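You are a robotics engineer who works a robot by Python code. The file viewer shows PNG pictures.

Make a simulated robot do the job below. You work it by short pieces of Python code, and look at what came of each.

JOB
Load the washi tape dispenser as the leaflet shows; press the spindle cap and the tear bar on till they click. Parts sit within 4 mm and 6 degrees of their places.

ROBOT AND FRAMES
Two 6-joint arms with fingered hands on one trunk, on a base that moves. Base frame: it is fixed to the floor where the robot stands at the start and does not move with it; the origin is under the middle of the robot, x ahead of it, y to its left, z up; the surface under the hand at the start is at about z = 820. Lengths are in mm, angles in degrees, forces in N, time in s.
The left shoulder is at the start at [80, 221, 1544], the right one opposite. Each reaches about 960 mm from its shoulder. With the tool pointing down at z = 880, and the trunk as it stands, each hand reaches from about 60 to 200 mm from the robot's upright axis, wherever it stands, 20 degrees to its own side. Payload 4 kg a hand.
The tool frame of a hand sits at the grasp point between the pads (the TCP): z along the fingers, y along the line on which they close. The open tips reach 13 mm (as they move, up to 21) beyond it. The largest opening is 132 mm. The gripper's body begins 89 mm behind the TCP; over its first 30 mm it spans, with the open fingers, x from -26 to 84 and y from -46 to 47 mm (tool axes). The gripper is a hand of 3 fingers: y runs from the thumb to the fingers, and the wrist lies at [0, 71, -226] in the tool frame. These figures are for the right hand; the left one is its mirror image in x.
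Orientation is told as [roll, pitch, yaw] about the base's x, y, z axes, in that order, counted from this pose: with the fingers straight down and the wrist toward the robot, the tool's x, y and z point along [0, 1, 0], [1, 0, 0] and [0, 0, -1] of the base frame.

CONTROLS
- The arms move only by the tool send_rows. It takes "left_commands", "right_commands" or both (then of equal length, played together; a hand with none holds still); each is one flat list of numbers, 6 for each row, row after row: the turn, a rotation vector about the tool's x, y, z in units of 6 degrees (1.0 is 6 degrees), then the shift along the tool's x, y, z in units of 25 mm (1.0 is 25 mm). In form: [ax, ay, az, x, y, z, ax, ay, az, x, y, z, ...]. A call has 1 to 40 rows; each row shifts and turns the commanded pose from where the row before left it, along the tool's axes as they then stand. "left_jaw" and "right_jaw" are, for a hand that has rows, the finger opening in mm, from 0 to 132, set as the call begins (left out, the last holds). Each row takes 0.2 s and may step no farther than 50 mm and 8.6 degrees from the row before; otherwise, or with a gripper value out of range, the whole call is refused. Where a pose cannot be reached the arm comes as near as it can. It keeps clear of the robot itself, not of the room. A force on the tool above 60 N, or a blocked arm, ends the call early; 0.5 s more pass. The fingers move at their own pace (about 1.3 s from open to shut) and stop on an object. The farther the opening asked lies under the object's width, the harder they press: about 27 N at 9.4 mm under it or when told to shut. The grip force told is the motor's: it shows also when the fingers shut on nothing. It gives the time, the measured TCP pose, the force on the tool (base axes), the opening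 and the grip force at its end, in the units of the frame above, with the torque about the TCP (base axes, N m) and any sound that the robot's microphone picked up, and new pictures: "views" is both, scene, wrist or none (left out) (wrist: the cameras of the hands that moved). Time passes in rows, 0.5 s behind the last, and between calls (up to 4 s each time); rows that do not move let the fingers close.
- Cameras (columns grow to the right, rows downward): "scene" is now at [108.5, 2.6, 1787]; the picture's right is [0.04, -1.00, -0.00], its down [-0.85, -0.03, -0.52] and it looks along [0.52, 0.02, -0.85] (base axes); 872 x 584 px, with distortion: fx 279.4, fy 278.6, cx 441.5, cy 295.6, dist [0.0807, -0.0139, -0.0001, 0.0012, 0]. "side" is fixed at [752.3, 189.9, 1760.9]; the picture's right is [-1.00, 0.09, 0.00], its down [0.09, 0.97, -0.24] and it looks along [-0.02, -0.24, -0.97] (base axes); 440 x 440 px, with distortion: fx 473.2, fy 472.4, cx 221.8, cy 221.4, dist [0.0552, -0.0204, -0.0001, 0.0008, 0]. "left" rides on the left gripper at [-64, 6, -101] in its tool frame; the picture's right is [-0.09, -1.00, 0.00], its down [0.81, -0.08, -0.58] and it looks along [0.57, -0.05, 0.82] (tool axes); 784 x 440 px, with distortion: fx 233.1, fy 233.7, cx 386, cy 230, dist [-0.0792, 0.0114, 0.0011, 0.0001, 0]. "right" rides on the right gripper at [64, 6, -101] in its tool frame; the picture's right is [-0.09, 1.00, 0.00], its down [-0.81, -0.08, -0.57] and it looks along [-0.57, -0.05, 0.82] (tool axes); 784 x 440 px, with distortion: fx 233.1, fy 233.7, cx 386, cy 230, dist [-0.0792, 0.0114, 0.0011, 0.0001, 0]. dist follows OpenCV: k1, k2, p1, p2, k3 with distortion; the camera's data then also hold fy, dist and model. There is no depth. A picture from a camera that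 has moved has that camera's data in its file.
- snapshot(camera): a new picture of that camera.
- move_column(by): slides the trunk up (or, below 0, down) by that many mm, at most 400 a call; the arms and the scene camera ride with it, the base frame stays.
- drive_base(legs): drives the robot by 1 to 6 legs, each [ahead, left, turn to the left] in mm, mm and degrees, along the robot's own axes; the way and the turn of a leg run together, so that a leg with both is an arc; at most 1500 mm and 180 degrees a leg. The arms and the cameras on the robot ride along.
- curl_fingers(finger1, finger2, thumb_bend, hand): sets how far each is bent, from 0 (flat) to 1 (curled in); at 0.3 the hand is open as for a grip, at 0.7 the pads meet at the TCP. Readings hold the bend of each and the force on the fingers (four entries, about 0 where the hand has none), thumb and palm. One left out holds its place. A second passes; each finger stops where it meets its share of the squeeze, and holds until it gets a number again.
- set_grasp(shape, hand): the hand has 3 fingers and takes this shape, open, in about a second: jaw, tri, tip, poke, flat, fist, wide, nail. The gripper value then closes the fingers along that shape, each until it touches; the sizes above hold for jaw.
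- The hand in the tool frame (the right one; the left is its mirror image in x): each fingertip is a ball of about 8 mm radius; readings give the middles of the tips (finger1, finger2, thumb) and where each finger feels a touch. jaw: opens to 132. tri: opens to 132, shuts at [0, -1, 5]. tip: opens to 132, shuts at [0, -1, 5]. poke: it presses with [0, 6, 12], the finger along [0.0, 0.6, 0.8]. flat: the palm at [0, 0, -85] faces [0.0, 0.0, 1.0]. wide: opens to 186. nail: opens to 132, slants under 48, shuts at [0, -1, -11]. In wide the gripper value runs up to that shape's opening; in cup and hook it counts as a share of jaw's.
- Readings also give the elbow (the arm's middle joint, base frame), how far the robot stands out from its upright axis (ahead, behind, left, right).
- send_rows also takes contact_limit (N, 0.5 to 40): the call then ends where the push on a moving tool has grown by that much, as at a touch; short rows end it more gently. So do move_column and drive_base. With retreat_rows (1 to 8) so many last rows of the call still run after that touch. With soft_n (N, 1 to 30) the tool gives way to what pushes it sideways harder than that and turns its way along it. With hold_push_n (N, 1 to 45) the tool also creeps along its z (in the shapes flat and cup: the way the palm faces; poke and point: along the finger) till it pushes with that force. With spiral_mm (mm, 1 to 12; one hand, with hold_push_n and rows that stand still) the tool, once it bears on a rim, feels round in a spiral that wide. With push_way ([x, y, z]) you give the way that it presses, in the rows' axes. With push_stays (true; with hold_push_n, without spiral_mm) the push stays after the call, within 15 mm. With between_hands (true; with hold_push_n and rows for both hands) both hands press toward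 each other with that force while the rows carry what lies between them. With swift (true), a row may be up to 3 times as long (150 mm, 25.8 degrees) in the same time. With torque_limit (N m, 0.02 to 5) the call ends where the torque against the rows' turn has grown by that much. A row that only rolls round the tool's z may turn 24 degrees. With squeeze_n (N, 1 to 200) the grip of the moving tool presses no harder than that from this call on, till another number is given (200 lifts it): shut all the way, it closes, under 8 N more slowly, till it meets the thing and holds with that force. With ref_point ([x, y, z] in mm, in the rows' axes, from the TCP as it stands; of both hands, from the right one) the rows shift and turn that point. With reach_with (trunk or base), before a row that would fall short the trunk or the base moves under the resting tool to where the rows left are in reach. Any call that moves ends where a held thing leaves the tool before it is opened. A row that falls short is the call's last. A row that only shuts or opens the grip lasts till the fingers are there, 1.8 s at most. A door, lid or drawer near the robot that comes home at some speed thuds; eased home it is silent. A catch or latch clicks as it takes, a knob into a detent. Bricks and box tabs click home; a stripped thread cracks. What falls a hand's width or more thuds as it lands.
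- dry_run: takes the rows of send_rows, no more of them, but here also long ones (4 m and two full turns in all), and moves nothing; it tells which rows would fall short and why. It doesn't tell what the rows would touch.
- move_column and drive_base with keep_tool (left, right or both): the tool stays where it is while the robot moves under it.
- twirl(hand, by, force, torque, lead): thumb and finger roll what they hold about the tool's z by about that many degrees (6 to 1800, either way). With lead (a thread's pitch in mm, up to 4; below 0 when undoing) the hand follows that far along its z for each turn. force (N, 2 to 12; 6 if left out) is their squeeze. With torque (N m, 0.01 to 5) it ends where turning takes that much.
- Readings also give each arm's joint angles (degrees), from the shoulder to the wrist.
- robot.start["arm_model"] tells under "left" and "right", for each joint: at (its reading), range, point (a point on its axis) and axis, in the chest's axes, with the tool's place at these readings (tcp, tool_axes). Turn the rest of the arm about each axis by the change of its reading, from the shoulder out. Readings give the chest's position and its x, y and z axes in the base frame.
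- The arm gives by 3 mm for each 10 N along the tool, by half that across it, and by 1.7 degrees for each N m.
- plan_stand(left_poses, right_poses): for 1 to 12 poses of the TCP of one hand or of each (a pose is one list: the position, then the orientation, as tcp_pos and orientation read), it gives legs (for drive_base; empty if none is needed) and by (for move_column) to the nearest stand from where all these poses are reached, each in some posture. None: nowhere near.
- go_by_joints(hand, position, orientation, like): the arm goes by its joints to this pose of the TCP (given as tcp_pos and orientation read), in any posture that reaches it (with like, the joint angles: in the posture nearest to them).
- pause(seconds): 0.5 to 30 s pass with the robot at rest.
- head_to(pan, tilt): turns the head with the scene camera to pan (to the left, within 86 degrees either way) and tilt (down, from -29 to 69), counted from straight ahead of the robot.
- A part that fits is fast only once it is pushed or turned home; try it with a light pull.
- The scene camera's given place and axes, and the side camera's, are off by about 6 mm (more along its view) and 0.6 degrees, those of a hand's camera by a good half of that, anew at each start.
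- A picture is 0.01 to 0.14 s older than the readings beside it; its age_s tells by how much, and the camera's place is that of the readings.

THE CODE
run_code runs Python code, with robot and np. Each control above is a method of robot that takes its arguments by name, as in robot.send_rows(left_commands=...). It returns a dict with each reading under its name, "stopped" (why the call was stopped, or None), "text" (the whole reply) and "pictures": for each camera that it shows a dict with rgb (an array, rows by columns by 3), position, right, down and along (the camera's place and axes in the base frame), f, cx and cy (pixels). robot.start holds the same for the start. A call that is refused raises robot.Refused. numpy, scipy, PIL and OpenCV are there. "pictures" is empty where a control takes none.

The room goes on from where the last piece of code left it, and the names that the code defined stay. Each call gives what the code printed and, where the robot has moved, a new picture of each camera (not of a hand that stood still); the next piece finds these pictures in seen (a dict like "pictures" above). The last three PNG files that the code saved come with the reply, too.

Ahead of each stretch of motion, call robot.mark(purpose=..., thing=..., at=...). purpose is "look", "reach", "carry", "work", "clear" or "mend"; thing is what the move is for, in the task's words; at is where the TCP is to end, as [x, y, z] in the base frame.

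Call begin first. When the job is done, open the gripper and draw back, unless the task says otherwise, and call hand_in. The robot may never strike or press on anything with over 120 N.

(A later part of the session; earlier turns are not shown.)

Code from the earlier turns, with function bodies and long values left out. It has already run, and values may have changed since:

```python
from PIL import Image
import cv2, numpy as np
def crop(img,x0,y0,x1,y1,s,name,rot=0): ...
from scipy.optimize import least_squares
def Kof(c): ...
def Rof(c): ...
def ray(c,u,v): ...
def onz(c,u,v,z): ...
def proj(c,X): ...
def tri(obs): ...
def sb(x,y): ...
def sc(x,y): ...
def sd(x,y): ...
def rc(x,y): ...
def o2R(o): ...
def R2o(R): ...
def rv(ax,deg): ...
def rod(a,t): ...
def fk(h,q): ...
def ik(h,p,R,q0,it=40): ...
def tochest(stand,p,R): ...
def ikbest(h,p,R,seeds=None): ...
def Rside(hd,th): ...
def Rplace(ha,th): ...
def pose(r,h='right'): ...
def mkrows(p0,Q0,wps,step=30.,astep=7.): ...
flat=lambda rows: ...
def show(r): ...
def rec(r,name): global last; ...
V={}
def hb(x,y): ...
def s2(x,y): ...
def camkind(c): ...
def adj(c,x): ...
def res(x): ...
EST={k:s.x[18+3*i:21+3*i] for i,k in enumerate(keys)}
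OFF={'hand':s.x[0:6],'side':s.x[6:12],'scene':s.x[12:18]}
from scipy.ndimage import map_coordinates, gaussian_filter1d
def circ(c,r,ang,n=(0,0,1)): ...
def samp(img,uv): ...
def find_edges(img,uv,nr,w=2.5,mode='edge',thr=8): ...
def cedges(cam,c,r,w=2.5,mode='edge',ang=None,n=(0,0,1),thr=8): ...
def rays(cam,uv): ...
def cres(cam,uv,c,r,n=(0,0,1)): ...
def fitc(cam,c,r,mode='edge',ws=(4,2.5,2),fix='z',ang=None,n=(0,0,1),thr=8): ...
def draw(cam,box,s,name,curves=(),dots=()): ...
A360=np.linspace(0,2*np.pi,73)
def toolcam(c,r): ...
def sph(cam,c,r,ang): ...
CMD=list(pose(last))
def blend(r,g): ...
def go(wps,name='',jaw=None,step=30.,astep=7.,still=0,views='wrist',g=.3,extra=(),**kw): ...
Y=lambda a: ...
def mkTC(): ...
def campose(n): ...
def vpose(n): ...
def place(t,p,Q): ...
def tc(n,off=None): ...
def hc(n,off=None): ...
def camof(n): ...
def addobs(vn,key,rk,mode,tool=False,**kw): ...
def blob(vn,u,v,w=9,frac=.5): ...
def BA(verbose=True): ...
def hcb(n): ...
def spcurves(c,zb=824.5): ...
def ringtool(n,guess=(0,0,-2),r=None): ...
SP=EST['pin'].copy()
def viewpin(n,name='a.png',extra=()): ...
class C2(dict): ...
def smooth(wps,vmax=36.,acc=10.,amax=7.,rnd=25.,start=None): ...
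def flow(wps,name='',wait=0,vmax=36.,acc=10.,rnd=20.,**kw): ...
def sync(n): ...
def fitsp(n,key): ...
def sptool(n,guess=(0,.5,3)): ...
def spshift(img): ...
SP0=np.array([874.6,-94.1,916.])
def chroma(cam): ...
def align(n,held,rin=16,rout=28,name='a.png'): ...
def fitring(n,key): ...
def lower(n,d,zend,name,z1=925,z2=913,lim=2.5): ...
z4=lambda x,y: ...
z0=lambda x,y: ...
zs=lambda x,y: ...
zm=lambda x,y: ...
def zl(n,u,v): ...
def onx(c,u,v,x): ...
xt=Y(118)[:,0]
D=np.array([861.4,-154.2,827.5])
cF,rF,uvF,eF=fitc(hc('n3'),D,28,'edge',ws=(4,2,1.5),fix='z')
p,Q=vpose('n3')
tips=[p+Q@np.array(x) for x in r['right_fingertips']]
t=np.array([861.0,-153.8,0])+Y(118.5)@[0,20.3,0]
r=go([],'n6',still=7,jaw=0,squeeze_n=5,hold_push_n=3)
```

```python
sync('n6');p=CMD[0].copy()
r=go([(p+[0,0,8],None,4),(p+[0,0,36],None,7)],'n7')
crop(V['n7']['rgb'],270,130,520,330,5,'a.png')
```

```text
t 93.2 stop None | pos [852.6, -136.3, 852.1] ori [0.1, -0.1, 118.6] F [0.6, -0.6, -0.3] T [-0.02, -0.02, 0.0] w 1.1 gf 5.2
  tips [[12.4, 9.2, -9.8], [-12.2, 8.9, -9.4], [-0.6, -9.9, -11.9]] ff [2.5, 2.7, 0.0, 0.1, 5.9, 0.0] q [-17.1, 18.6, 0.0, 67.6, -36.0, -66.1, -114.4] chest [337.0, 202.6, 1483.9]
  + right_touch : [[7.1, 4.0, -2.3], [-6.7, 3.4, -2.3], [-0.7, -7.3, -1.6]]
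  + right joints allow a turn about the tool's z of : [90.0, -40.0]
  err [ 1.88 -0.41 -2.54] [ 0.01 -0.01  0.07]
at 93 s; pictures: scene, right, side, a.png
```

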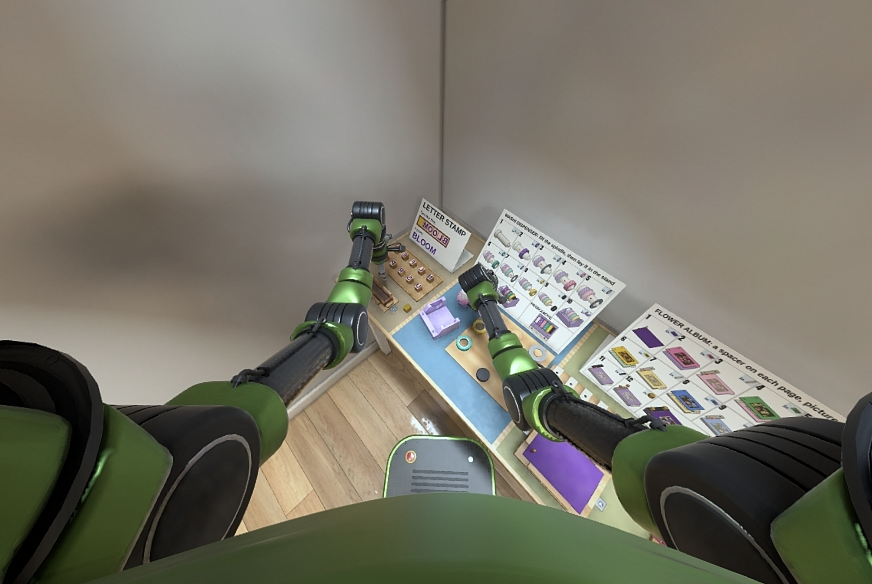

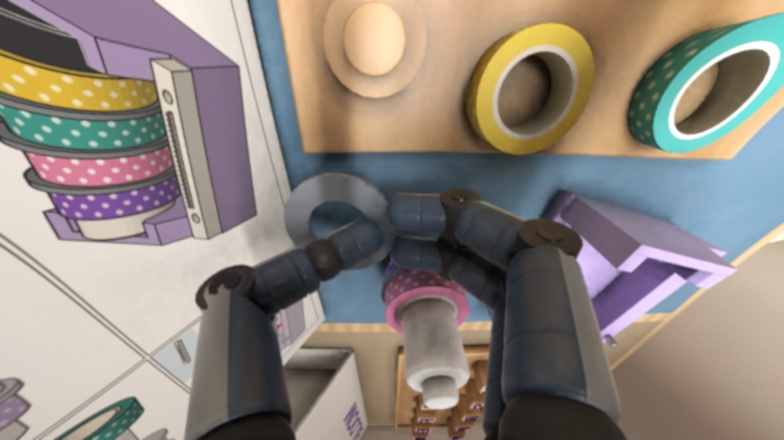

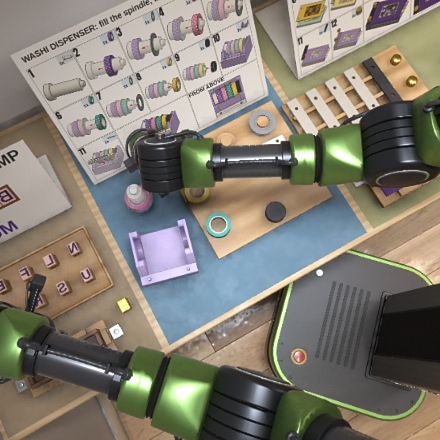

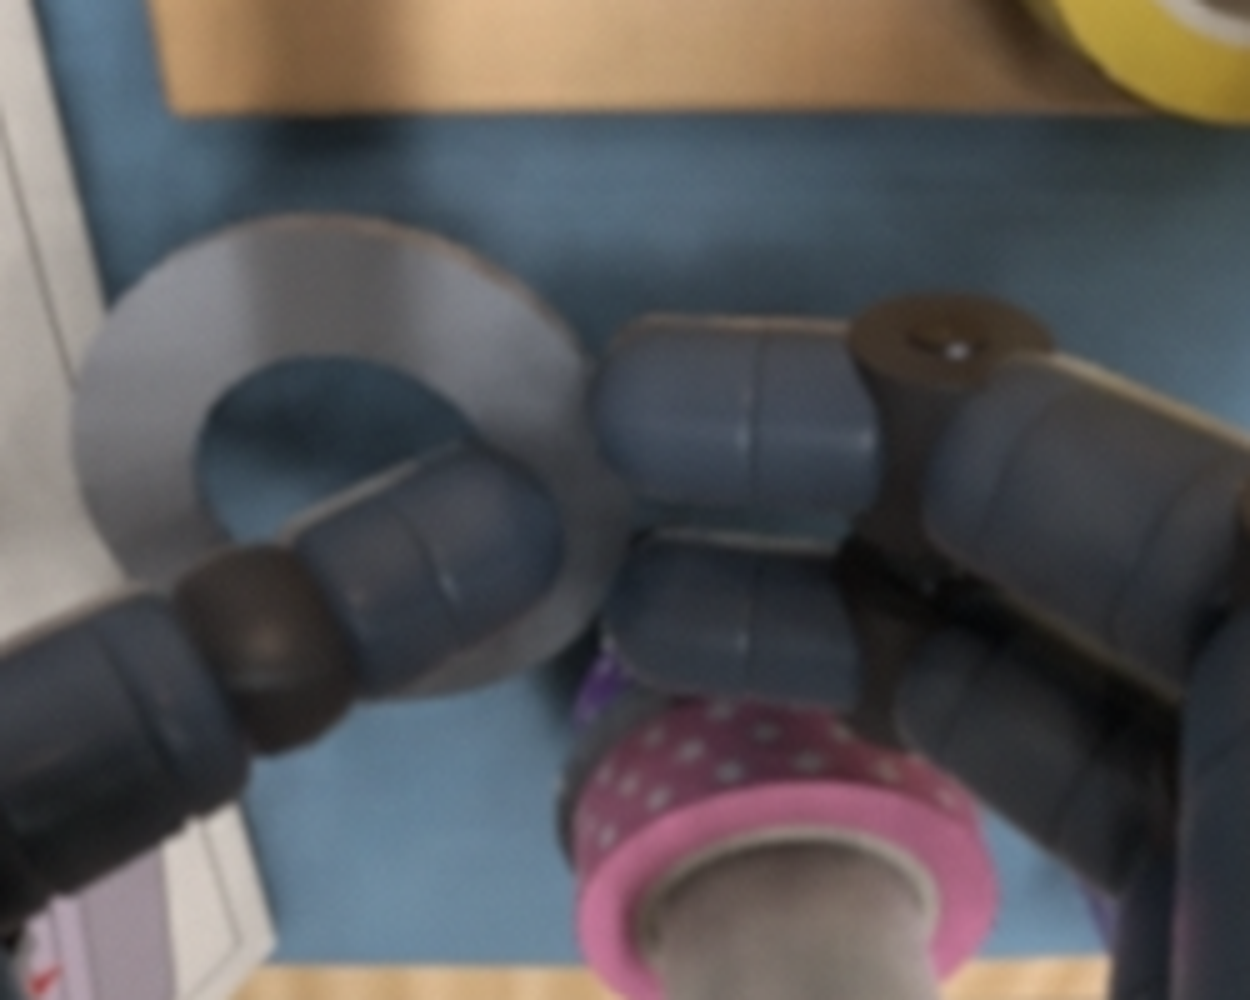

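```python
t_=tc('n7')
def fitdisc(cam,c,n=(0,0,1),angs=None):
    c=np.array(c,float);n=np.array(n,float)
    for w in (4,2.5,1.5):
        uo=cedges(cam,c,28.05,w,'edge',angs[0],n,thr=4);ui=cedges(cam,c,15.8,w,'edge',angs[1],n,thr=4)
        f=lambda x:np.r_[cres(cam,uo,x[:3],28.05,[x[3],x[4],1]),cres(cam,ui,x[:3],15.8,[x[3],x[4],1]),x[3:]*3]
        s=least_squares(f,np.r_[c,n[:2]/n[2]],loss='cauchy',f_scale=.3);c=s.x[:3];n=np.r_[s.x[3:],1]
    return c,n,uo,ui
cd,nd,uo,ui=fitdisc(t_,[0,-23.5,-2],angs=[np.r_[-110:50:5,130:170:5],np.r_[-110:25:5]]);print(cd,nd)
a=draw(t_,(270,150,420,290),6,None,[circ(cd,28,A360,nd),circ(cd,15.8,A360,nd)],[uo,ui])
PB={}
for n in ['n7','n4','a4','n0','a2']:
    cam=hc(n);cb,rb,uv,e=fitc(cam,np.r_[EST['sp1'][:2],844],12,'edge',ws=(3,2,1.5),fix='z',thr=3);cs_,rs,uv2,e2=fitc(cam,np.r_[EST['sp1'][:2],840],21,'edge',ws=(3,2,1.5),fix='z',thr=3)
    PB[n]=(cam,*proj(cam,cb)[0]);print(n,cb,round(rb,2),len(uv),cs_,round(rs,2),len(uv2))
pb=tri(list(PB.values()));print(pb)
b=draw(hc('n7'),(300,0,450,140),6,None,[circ(pb[0],12,A360),circ(np.r_[pb[0][:2],840],21,A360)])
Image.fromarray(np.hstack([a,b])).save('a.png')
```

```text
[  1.18 -22.91  -5.63] [-0.01  0.03  1.  ]
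n7 [ 786.12 -170.45  844.  ] 11.34 48 [ 786.18 -170.43  840.  ] 19.83 33
n4 [ 787.03 -170.41  844.  ] 11.42 25 [ 786.9  -170.35  840.  ] 19.87 26
a4 [ 785.72 -170.7   844.  ] 11.45 47 [ 785.9  -170.78  840.  ] 19.97 45
n0 [ 785.99 -169.58  844.  ] 11.3 48 [ 786.16 -169.81  840.  ] 19.93 43
a2 [ 785.19 -168.84  844.  ] 11.5 48 [ 785.37 -168.99  840.  ] 19.94 45
(array([ 785.99, -170.03,  843.84]), array([0.45, 1.09, 0.72, 0.48, 1.35]))
at 93 s; pictures: a.png
```

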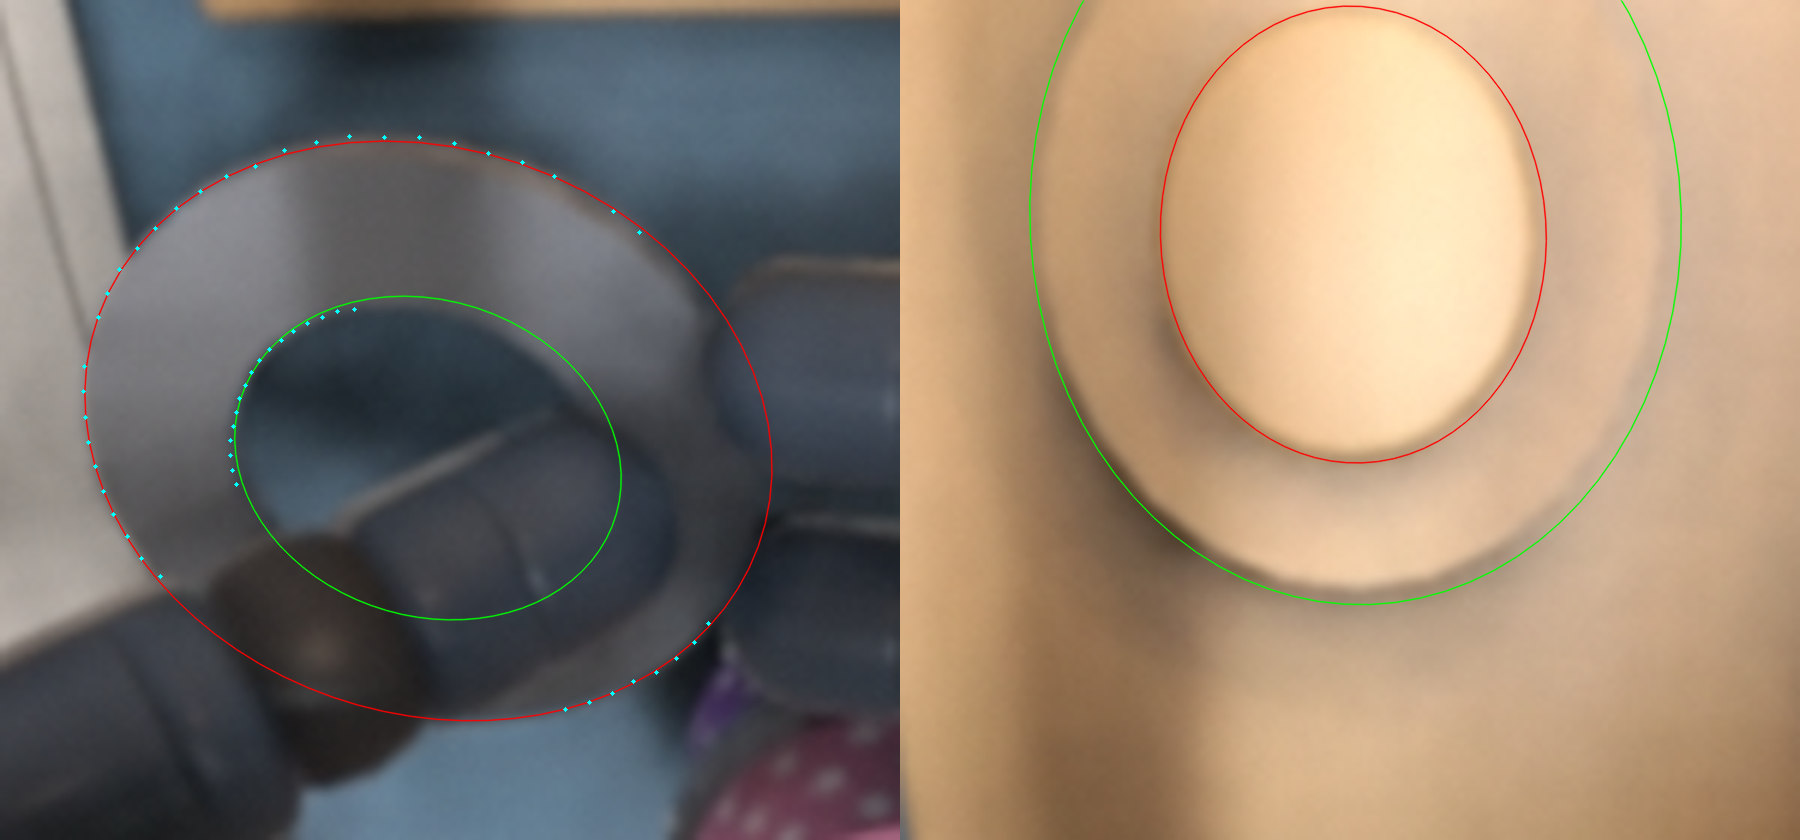

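```python
robot.mark(purpose='mend',thing='fallen second spacer onto a peg for a new grip',at=[767.5,-156.4,841])
sync('n7');PED=np.array([786.0,-170.2,840.]);t=PED-Y(143)@[0.3,-23,0]
r=flow([((t[0]+10,t[1]+2,856),Y(143)),((t[0],t[1],855),None),((t[0],t[1],848),None)],'n8',vmax=18,acc=6,rnd=6)
cam=hc('n8');p,Q=vpose('n8');cb,rb,uv,e=fitc(cam,np.r_[PED[:2],844],11.4,'edge',ws=(3,2,1.5),fix='zr',thr=3);dc=p+Q@[0.3,-23,-4];print(cb,len(uv),dc)
draw(cam,(270,150,440,300),7,'a.png',[circ(cb,11.4,A360),circ(dc,15.8,A360),circ(dc,28,A360)],[uv]);
```

```text
t 95.3 stop None | pos [767.4, -156.8, 849.4] ori [0.1, 0.0, 142.9] F [0.5, -0.4, 0.3] T [-0.01, 0.04, 0.02] w 1.0 gf 4.9
  tips [[12.4, 9.2, -9.8], [-12.2, 8.9, -9.4], [-0.6, -9.9, -11.9]] ff [2.6, 2.8, 0.0, 0.0, 5.8, 0.1] q [-10.1, 2.1, 0.0, 88.4, -19.7, -54.9, -148.7] chest [336.6, 202.5, 1483.9]
  + right_touch : [[6.8, 4.2, -1.9], [-7.5, 3.7, -2.0], [0.0, -8.4, -1.6]]
  + right joints allow a turn about the tool's z of : [110.0, -10.0]
  err [-0.41 -0.68  1.4 ] [-0.08  0.06 -0.1 ]
[ 786.57 -170.32  844.  ] 18 [ 784.69 -171.24  853.08]
at 95 s; pictures: scene, right, side, a.png
```

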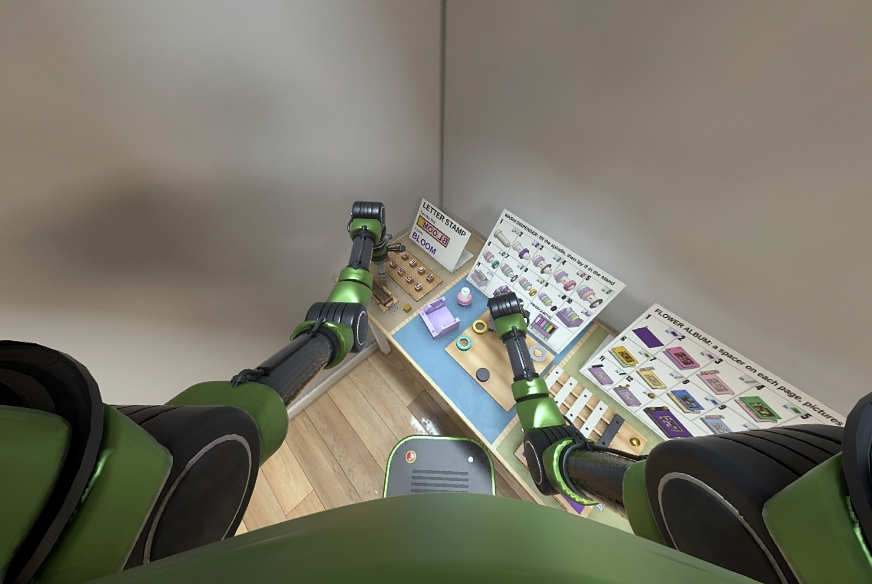

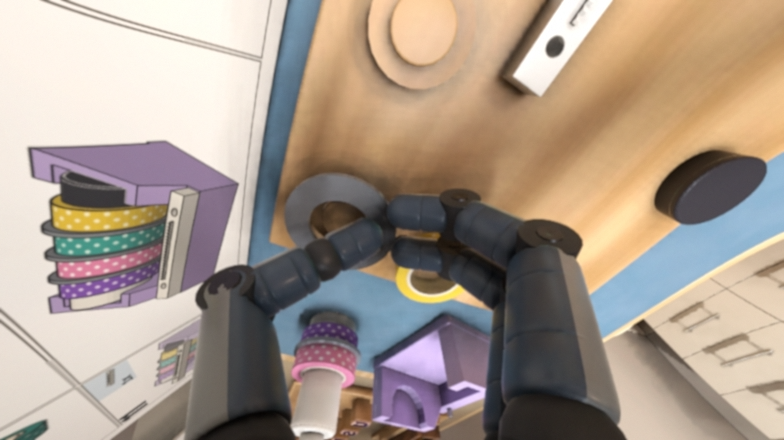

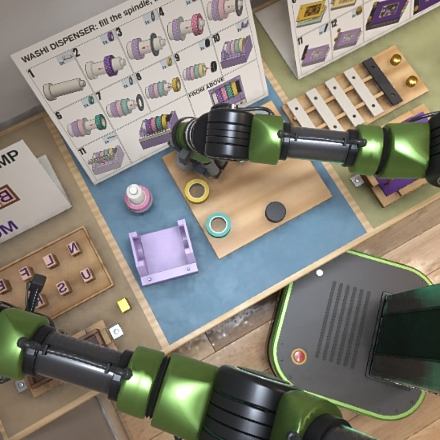

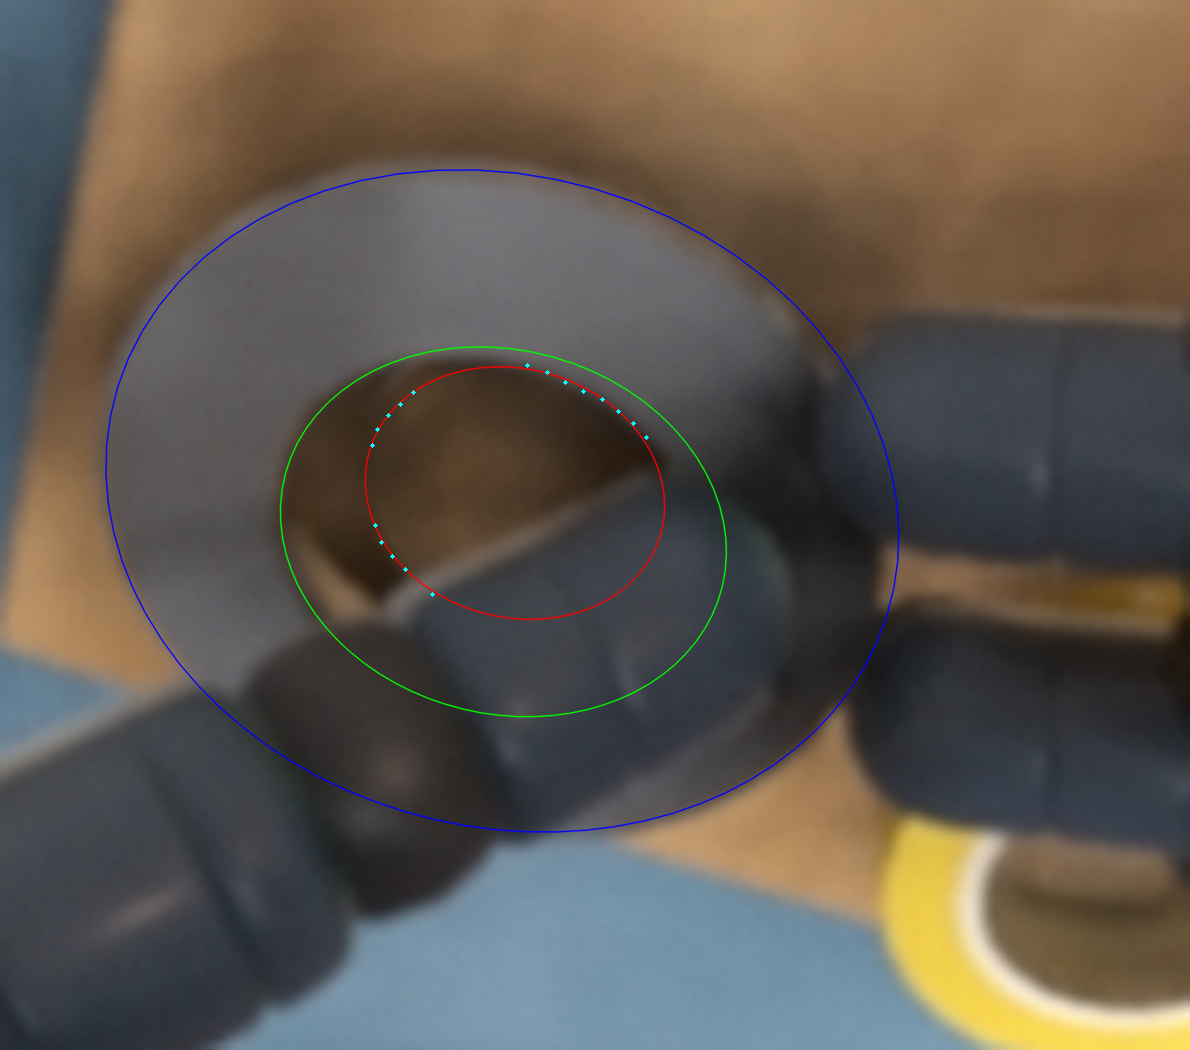

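```python
sync('n8');t=CMD[0][:2]+[1.2,.9]
r=go([((t[0],t[1],844),None,2.5),((t[0],t[1],840.3),None,1.3)],'n9',contact_limit=1.8)
crop(V['n9']['rgb'],270,150,440,300,7,'a.png')
```

```text
t 96.8 stop None | pos [769.1, -154.8, 841.3] ori [0.1, 0.0, 142.9] F [-0.2, -0.4, -0.1] T [-0.01, -0.04, 0.0] w 1.0 gf 4.8
  tips [[12.4, 9.2, -9.8], [-12.2, 8.9, -9.4], [-0.6, -9.9, -11.9]] ff [2.7, 2.6, 0.0, 0.1, 5.8, 0.1] q [-10.3, 2.5, 0.0, 86.6, -20.2, -53.6, -147.8] chest [336.5, 202.5, 1483.9]
  + right_touch : [[7.6, 4.5, -2.4], [-6.5, 3.7, -2.2], [-0.2, -8.2, -2.3]]
  + right joints allow a turn about the tool's z of : [120.0, -10.0]
  err [1.38 1.43 1.  ] [ 0.02 -0.06  0.  ]
at 97 s; pictures: scene, right, side, a.png
```

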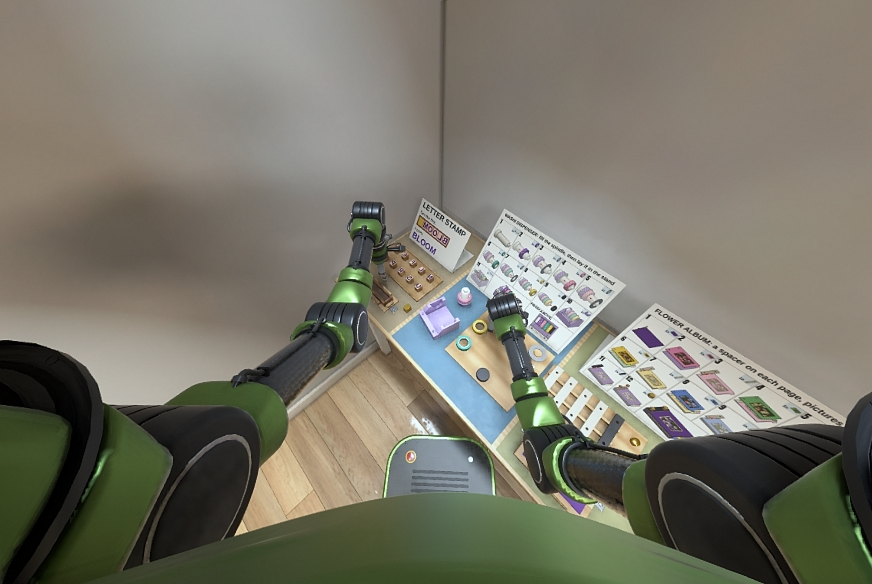

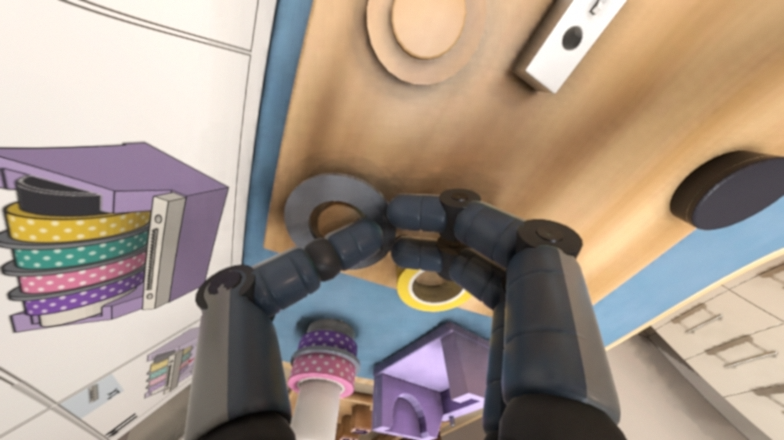

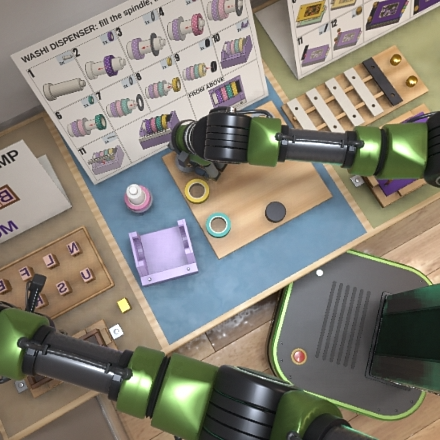

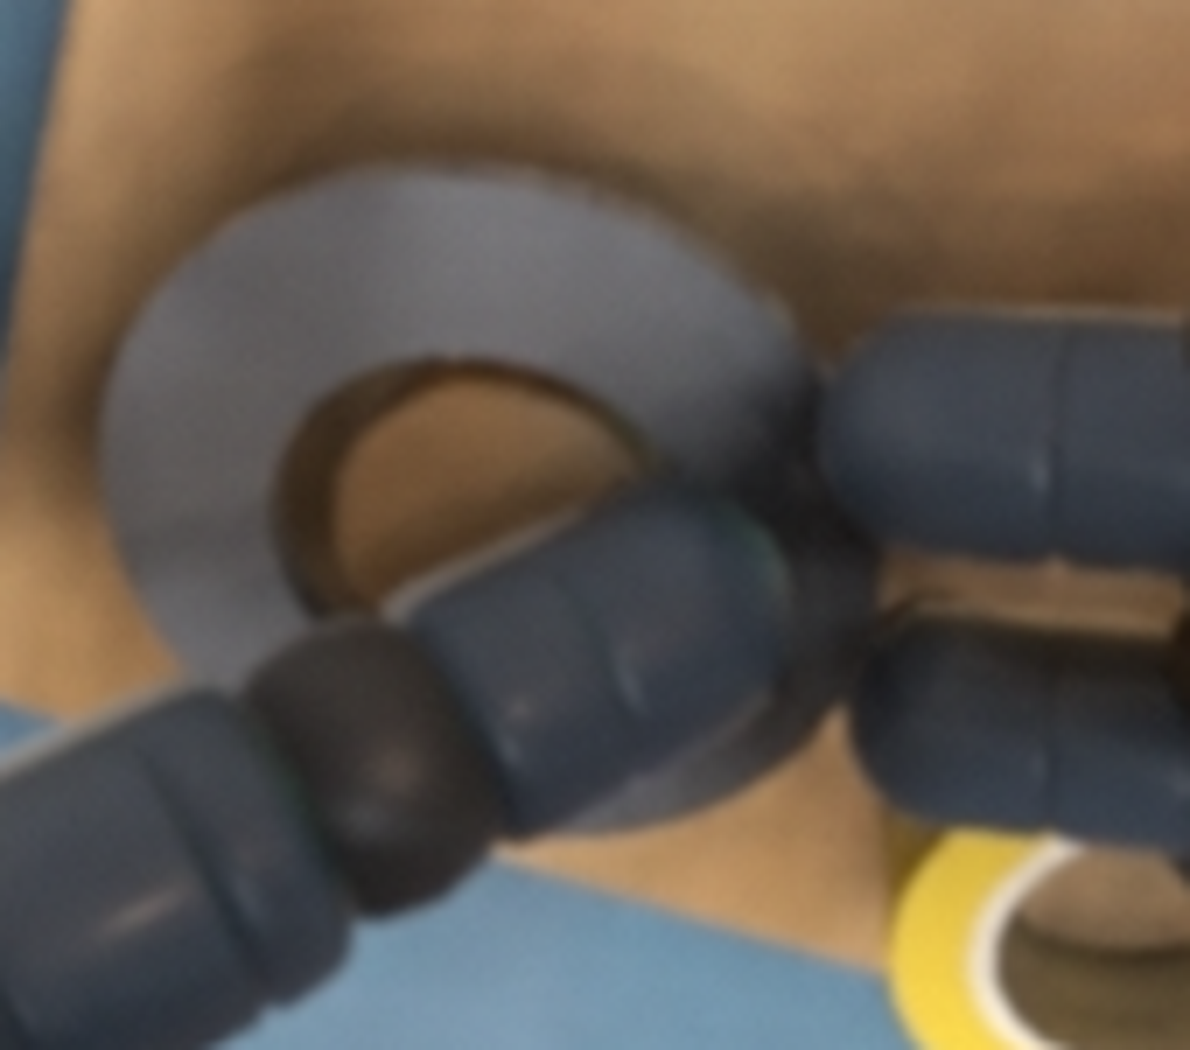

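```python
p=CMD[0].copy()
r=go([(p,None),(p,None),(p,None),(p+[0,0,6],None,3)],'r5',jaw=7.5,views='none')
r=flow([((p[0]+3,p[1]-2,858),None),((PED[0]-3,PED[1]+2,880),None)],'n10',acc=8,rnd=6)
c,uv=fitsp('n10','sp1');crop(V['n10']['rgb'],290,120,490,300,6,'a.png')
```

```text
t 98.9 stop None | pos [769.7, -155.3, 845.9] ori [0.1, 0.0, 142.9] F [-0.2, -0.6, 0.2] T [-0.01, -0.02, 0.02] w 8.1 gf 0.1
  tips [[11.9, 11.5, -9.3], [-12.4, 11.8, -11.1], [0.4, -12.5, -12.1]] ff [0.0, 0.1, 0.0, 0.0, 0.0, 0.1] q [-10.3, 2.4, 0.0, 87.5, -20.1, -54.3, -148.1] chest [334.5, 201.8, 1484.6]
  + right joints allow a turn about the tool's z of : [120.0, -10.0]
  err [ 1.57  0.5  -0.7 ] [ 0.02 -0.05  0.  ]
t 100.6 stop None | pos [783.0, -167.4, 880.1] ori [0.1, 0.0, 142.9] F [-0.5, -0.3, -0.9] T [0.06, 0.0, -0.01] w 8.2 gf 0.1
  tips [[11.9, 11.5, -9.3], [-12.4, 11.8, -11.1], [0.4, -12.5, -12.1]] ff [0.0, 0.0, 0.0, 0.0, 0.0, 0.0] q [-9.1, 4.7, 0.0, 90.4, -18.1, -58.9, -151.6] chest [334.7, 201.7, 1484.6]
  + right joints allow a turn about the tool's z of : [110.0, -10.0]
  err [0.  0.8 0.1] [ 0.01 -0.03  0.  ]
sp1 [ 786.78 -169.86  843.09] 28.11 35 0.23 was [ 785.46 -170.13  843.09]
at 101 s; pictures: scene, right, side, a.png
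```

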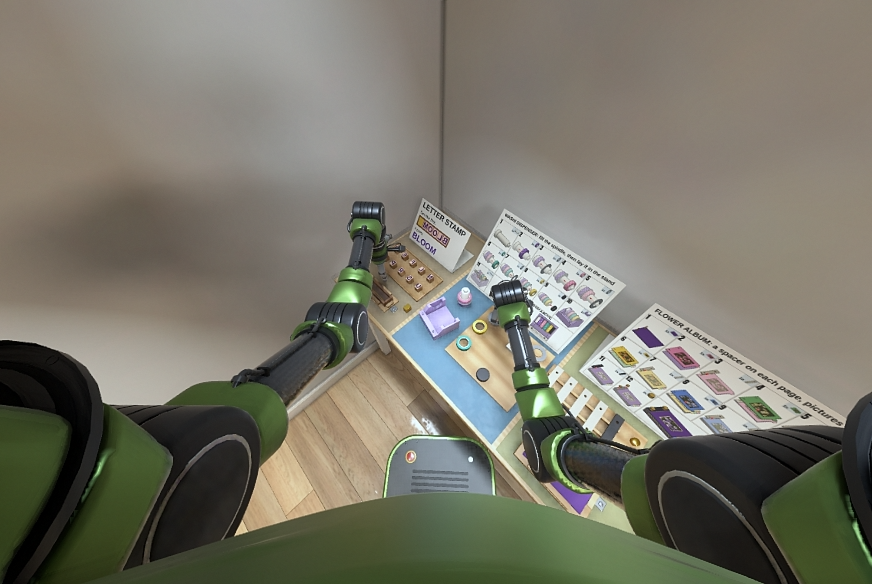

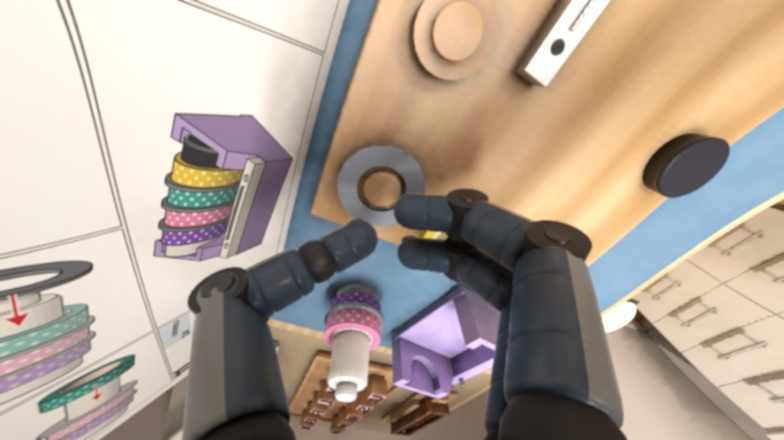

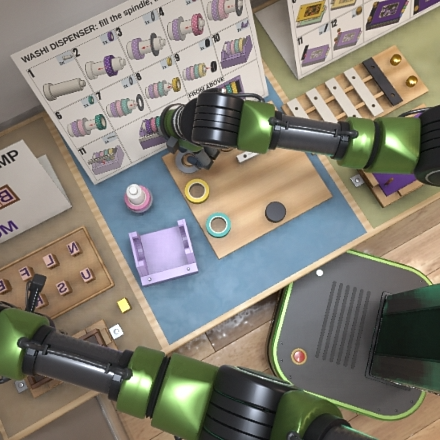

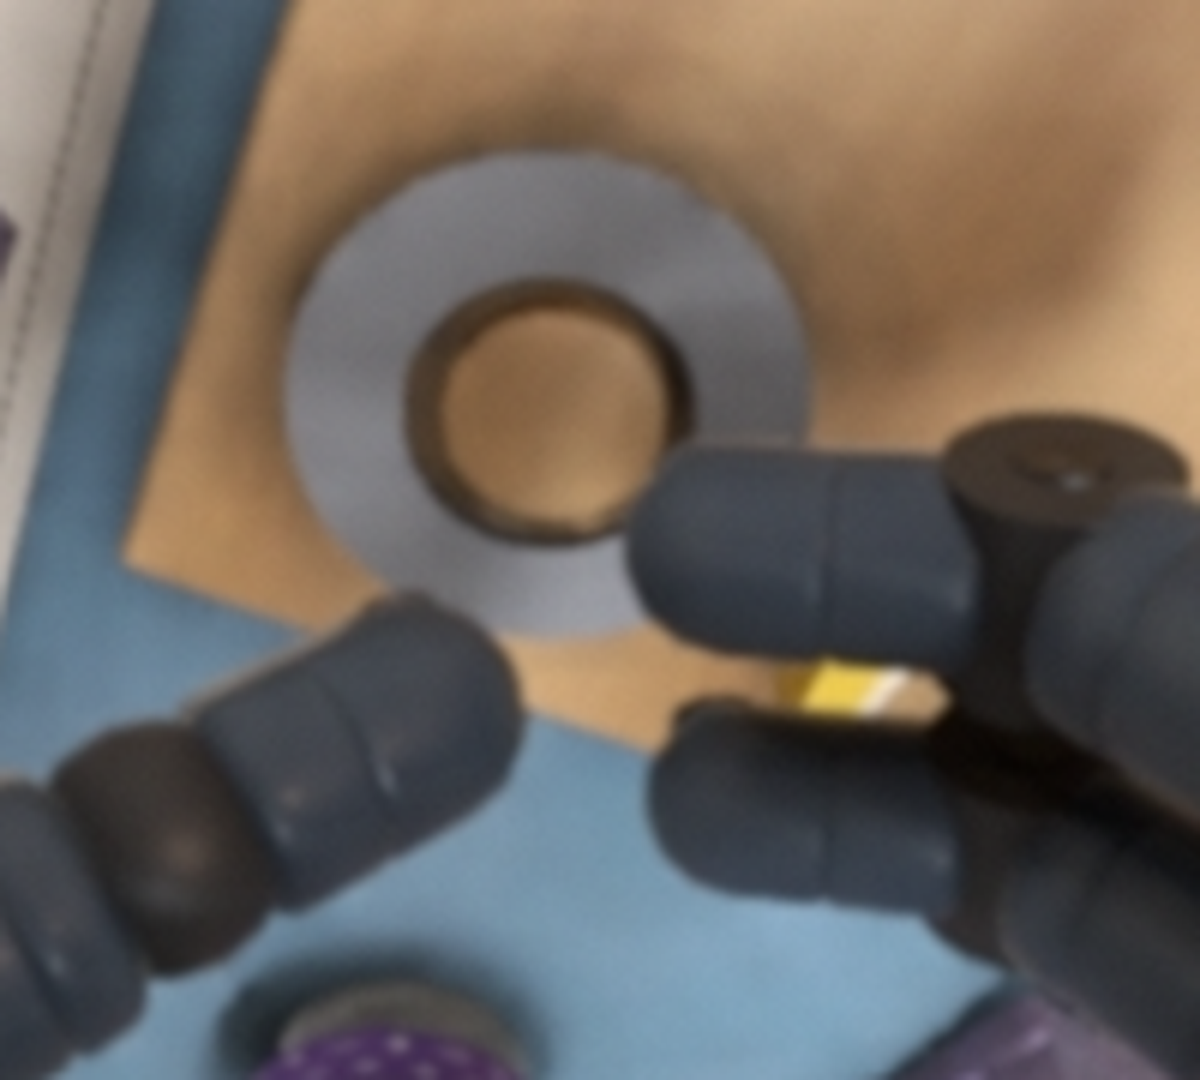

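```python
robot.mark(purpose='reach',thing='second spacer',at=[786.8,-169.9,845])
r=rec(robot.set_grasp(shape='jaw',hand='right'),'jaw')
sync('n10');t=c-Y(143)@[0,.1,0]
r=flow([((t[0]-1,t[1]+1,873),Y(143)),((t[0],t[1],866),None)],'h12',jaw=60,acc=3,rnd=2,still=1,squeeze_n=10)
c,uv=fitsp('h12','sp1');print(r['right_width'])
if abs(r['right_width']-60)<3:
    sync('h12');t=c-Y(143)@[0,.1,0]
    r=flow([((t[0],t[1],852),Y(143)),((t[0],t[1],845.0),None)],'h13',acc=5,rnd=2)
    c,ci,uv,uvi=sptool('h13')
```

```text
t 101.5 stop None | pos [782.9, -167.4, 880.0] ori [0.1, 0.0, 142.9] F [0.1, 0.0, -0.2] T [0.0, -0.01, -0.02] w 129.1 gf 0.0
  tips [[12.0, 72.2, 6.2], [-12.1, 70.8, 6.0], [-0.3, -73.0, 5.2]] ff [0.0, 0.0, 0.0, 0.0, 0.1, 0.0] q [-9.1, 4.7, 0.0, 90.4, -18.1, -58.9, -151.6] chest [334.6, 201.7, 1484.6]
t 103.1 stop None | pos [787.6, -169.4, 865.7] ori [-0.3, 0.3, 143.2] F [0.5, 0.4, 0.0] T [0.0, 0.01, 0.01] w 58.6 gf 0.1
  tips [[12.2, 37.7, 4.9], [-12.1, 36.9, 5.3], [0.0, -38.4, 3.9]] ff [0.1, 0.0, 0.0, 0.1, 0.0, 0.1] q [-8.6, 5.2, 0.0, 87.5, -17.7, -56.0, -151.5] chest [334.7, 201.7, 1484.6]
  + right joints allow a turn about the tool's z of : [110.0, -10.0]
  err [ 0.74  0.52 -0.3 ] [ 0.06 -0.42  0.2 ]
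sp1 [ 786.95 -169.97  843.09] 27.99 48 0.16 was [ 785.46 -170.13  843.09]
58.6
t 104.4 stop None | pos [786.8, -171.1, 845.3] ori [0.3, -0.2, 142.9] F [-0.3, 0.1, 0.4] T [0.01, -0.02, 0.0] w 59.6 gf 0.1
  tips [[12.1, 37.8, 5.5], [-11.3, 38.7, 4.5], [0.0, -38.4, 3.9]] ff [0.0, 0.0, 0.0, 0.1, 0.1, 0.0] q [-8.8, 5.8, 0.0, 83.4, -19.1, -53.3, -149.7] chest [334.6, 201.7, 1484.6]
  + right joints allow a turn about the tool's z of : [130.0, -10.0]
  err [-0.23 -1.07  0.3 ] [-0.12  0.34 -0.1 ]
spacer in tool [-0.43 -0.54  1.63] 47 0.17 hole [-0.53 -0.53  1.63] 15.7 48 0.11
at 104 s; pictures: scene, right, side
```

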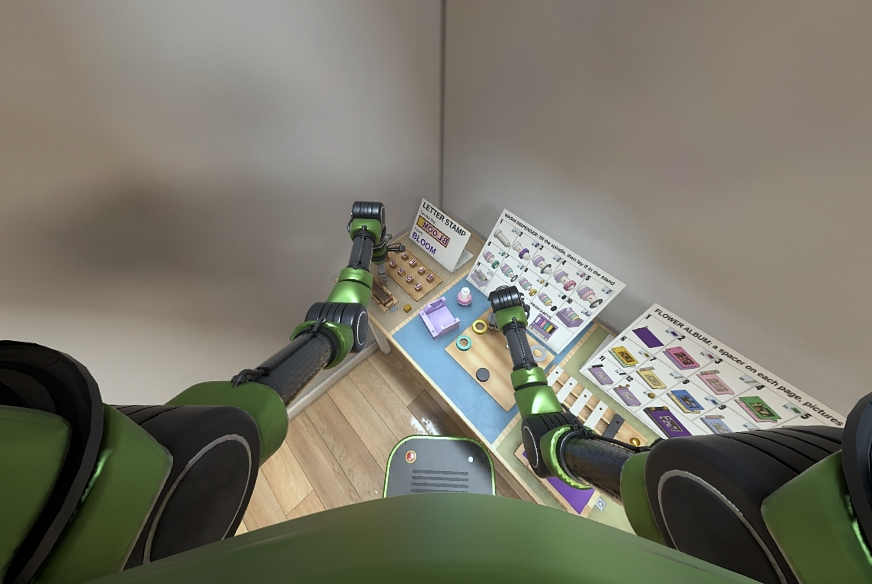

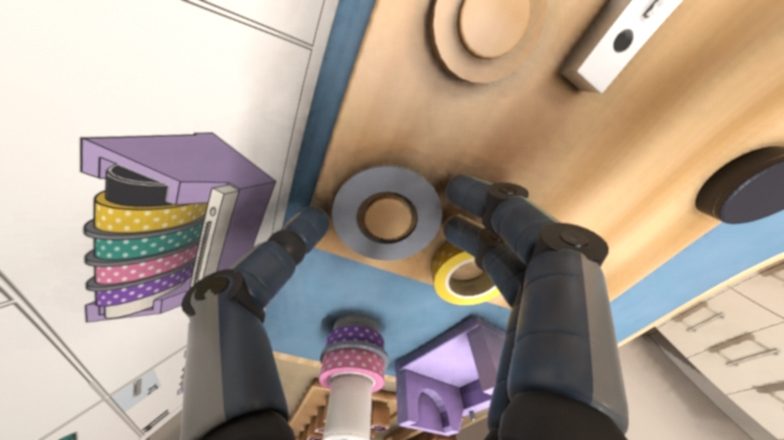

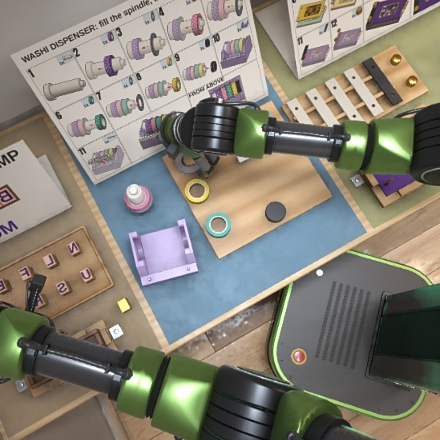

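```python
r=go([],'g6',jaw=0,squeeze_n=10,still=4,g=0)
c,ci,uv,uvi=sptool('g6');held=(c+ci)/2
def spshift(img,guess=None):
    a=V['side0']['rgb'].astype(float)[...,0]; b=img.astype(float)[...,0]; cs=adj(V['side0'],OFF['side'])
    yy,xx=np.mgrid[178:195,132:151]; m=((xx-142.7)**2+(yy-188.7)**2<9.5**2)&((xx-142.7)*.55+(yy-188.7)*.83<3); yy,xx=yy[m],xx[m]
    g=proj(cs,np.r_[SP[:2],908])[0]-proj(cs,np.r_[SP0[:2],908])[0]
    f=lambda x:(map_coordinates(b,[yy+x[1],xx+x[0]],order=3)*x[2]+x[3]-a[yy,xx])
    s=least_squares(f,[g[0]+.01,g[1]+.01,1,0])
    d=onz(cs,142.7+s.x[0],188.7+s.x[1],908)-onz(cs,142.7,188.7,908); print('spindle at',SP0[:2]+d[:2],'rms',round(np.sqrt(np.mean(s.fun**2)),1)); return d[:2]
SP[:2]=[893.5,-91.5]
SP[:2]=SP0[:2]+spshift(robot.snapshot(camera='side')['pictures']['side']['rgb'])
draw(hc('n10'),(305,270,395,410),8,'a.png',spcurves(SP)[:3]);
```

```text
t 106.2 stop None | pos [786.9, -171.1, 845.3] ori [0.3, -0.2, 142.9] F [0.4, -0.3, -0.2] T [0.0, 0.0, -0.02] w 48.7 gf 10.0
  tips [[12.4, 31.9, 5.1], [-11.9, 32.2, 4.9], [0.2, -33.5, 3.7]] ff [4.8, 5.0, 0.0, 0.2, 9.6, 0.0] q [-8.8, 5.8, 0.0, 83.4, -19.1, -53.3, -149.7] chest [334.7, 201.7, 1484.6]
  + left_mean force : [-0.11, -0.19, 0.12]
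  + right_mean force : [-0.18, -0.09, 0.07]
  + right_touch : [[8.9, 26.6, 5.2], [-9.4, 26.7, 4.1], [-0.1, -26.2, 4.5]]
  + right joints allow a turn about the tool's z of : [130.0, -10.0]
  err [-0.06 -0.75  0.21] [-0.08  0.24 -0.07]
spacer in tool [-0.39  0.05  0.96] 36 0.17 hole [-0.44  0.25  0.96] 15.67 48 0.17
spindle at [892.81 -92.13] rms 14.9
at 106 s; pictures: scene, right, side, a.png
```

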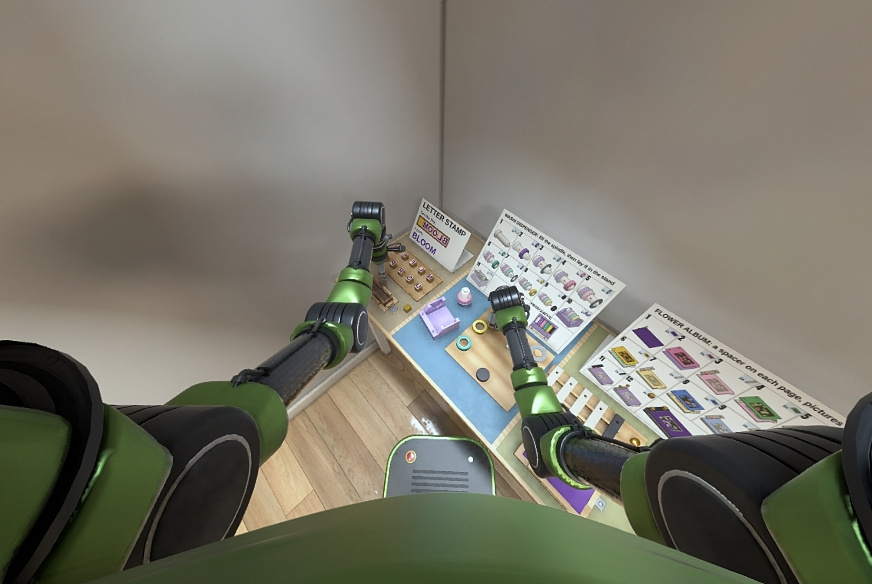

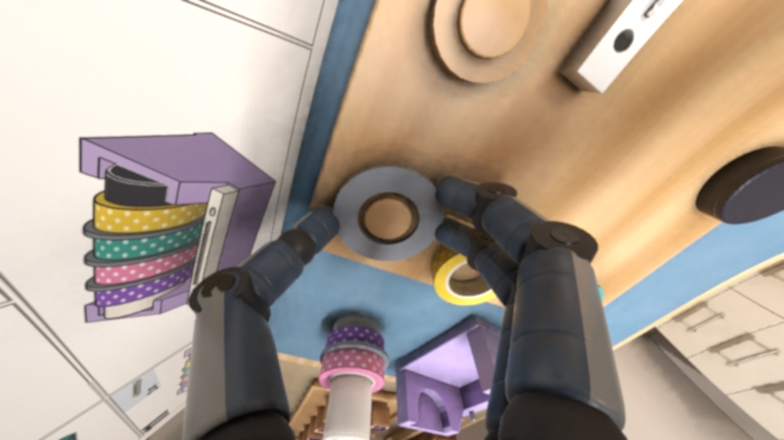

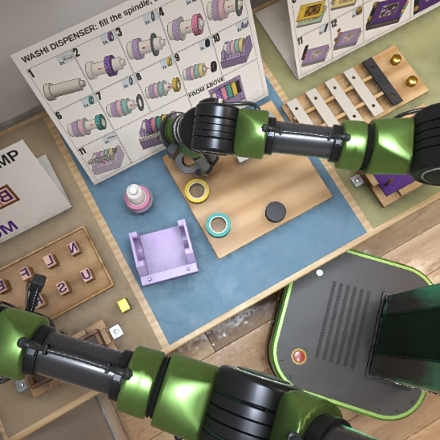

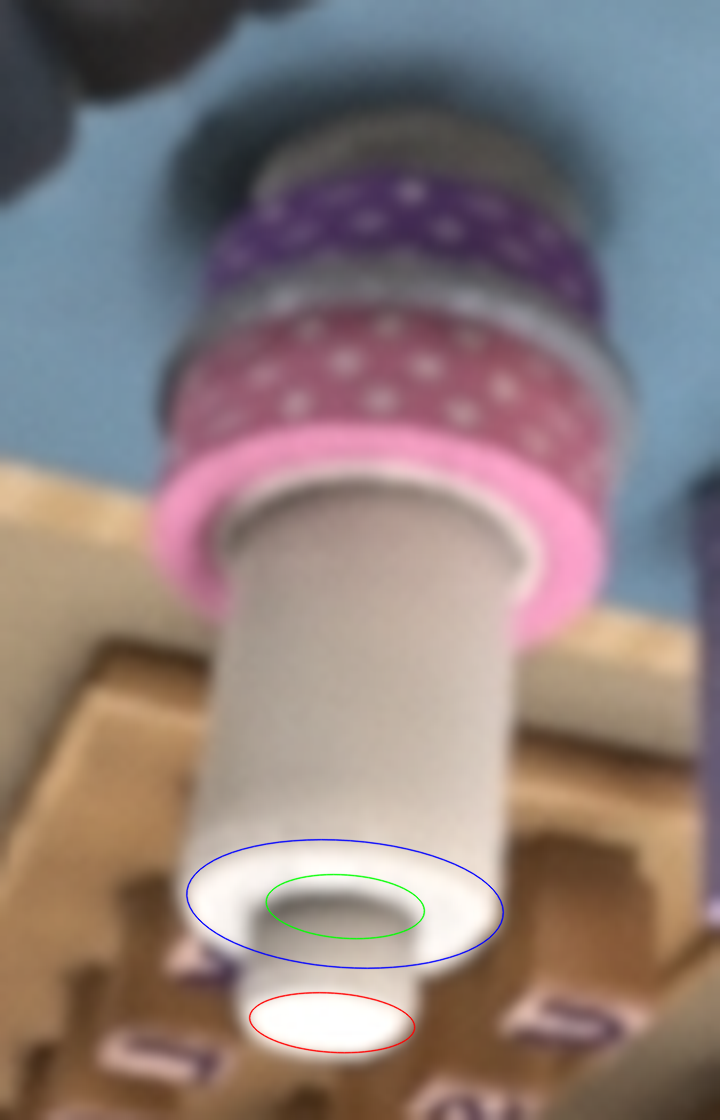

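```python
def align(n,held,rin=16,rout=28,name='a.png'):
    cam=hc(n);p,Q=vpose(n);hcen=p+Q@held;yw=R2o(Q)[2]-90
    c2,_,uv,e=fitc(chroma(cam),np.r_[SP[:2],906],15,'down',ws=(3,2,1.5),fix='zr',ang=yw+np.linspace(-65,65,40),thr=3)
    print('held',hcen,'shaft',c2,len(uv),round(e,2),'shift',c2[:2]-hcen[:2])
    draw(cam,(325,125,455,270),8,name,[circ(hcen,rin,A360,Q[:,2]),circ(hcen,rout,A360,Q[:,2]),circ(c2,15,A360),circ(np.r_[c2[:2],916],7.5,A360)],[uv])
    return c2[:2]-hcen[:2]
robot.mark(purpose='carry',thing='second spacer onto the spindle',at=[893,-92,875])
held=np.array([-.5,.15,1.3]);YS=110
p=CMD[0].copy();t=SP-Y(YS)@np.r_[held[:2],0]
r=flow([(p+[0,0,28],None),((810,-150,920),Y(133)),((868,-108,943),Y(YS)),((t[0],t[1],940),None),((t[0],t[1],926),None)],'a5',vmax=28,acc=7,rnd=12)
d=align('a5',held)
```

```text
t 109.0 stop None | pos [893.0, -90.9, 925.2] ori [0.3, -0.1, 109.9] F [-0.2, 0.4, 0.7] T [0.02, 0.0, -0.01] w 48.7 gf 9.9
  tips [[12.4, 31.9, 5.1], [-11.9, 32.2, 4.9], [0.2, -33.5, 3.7]] ff [5.0, 5.1, 0.1, 0.0, 9.6, 0.0] q [-22.7, 26.2, 0.0, 68.1, -38.0, -81.4, -107.8] chest [337.5, 203.6, 1485.2]
  + right_touch : [[9.0, 26.9, 5.1], [-9.2, 27.3, 5.1], [-0.4, -25.7, 4.0]]
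  + right joints allow a turn about the tool's z of : [100.0, -50.0]
  err [ 0.6   1.55 -0.8 ] [-0.01  0.32 -0.1 ]
held [893.03 -90.65 924.35] shaft [892.78 -91.68 906.  ] 39 0.27 shift [-0.24 -1.04]
at 109 s; pictures: scene, right, side, a.png
```

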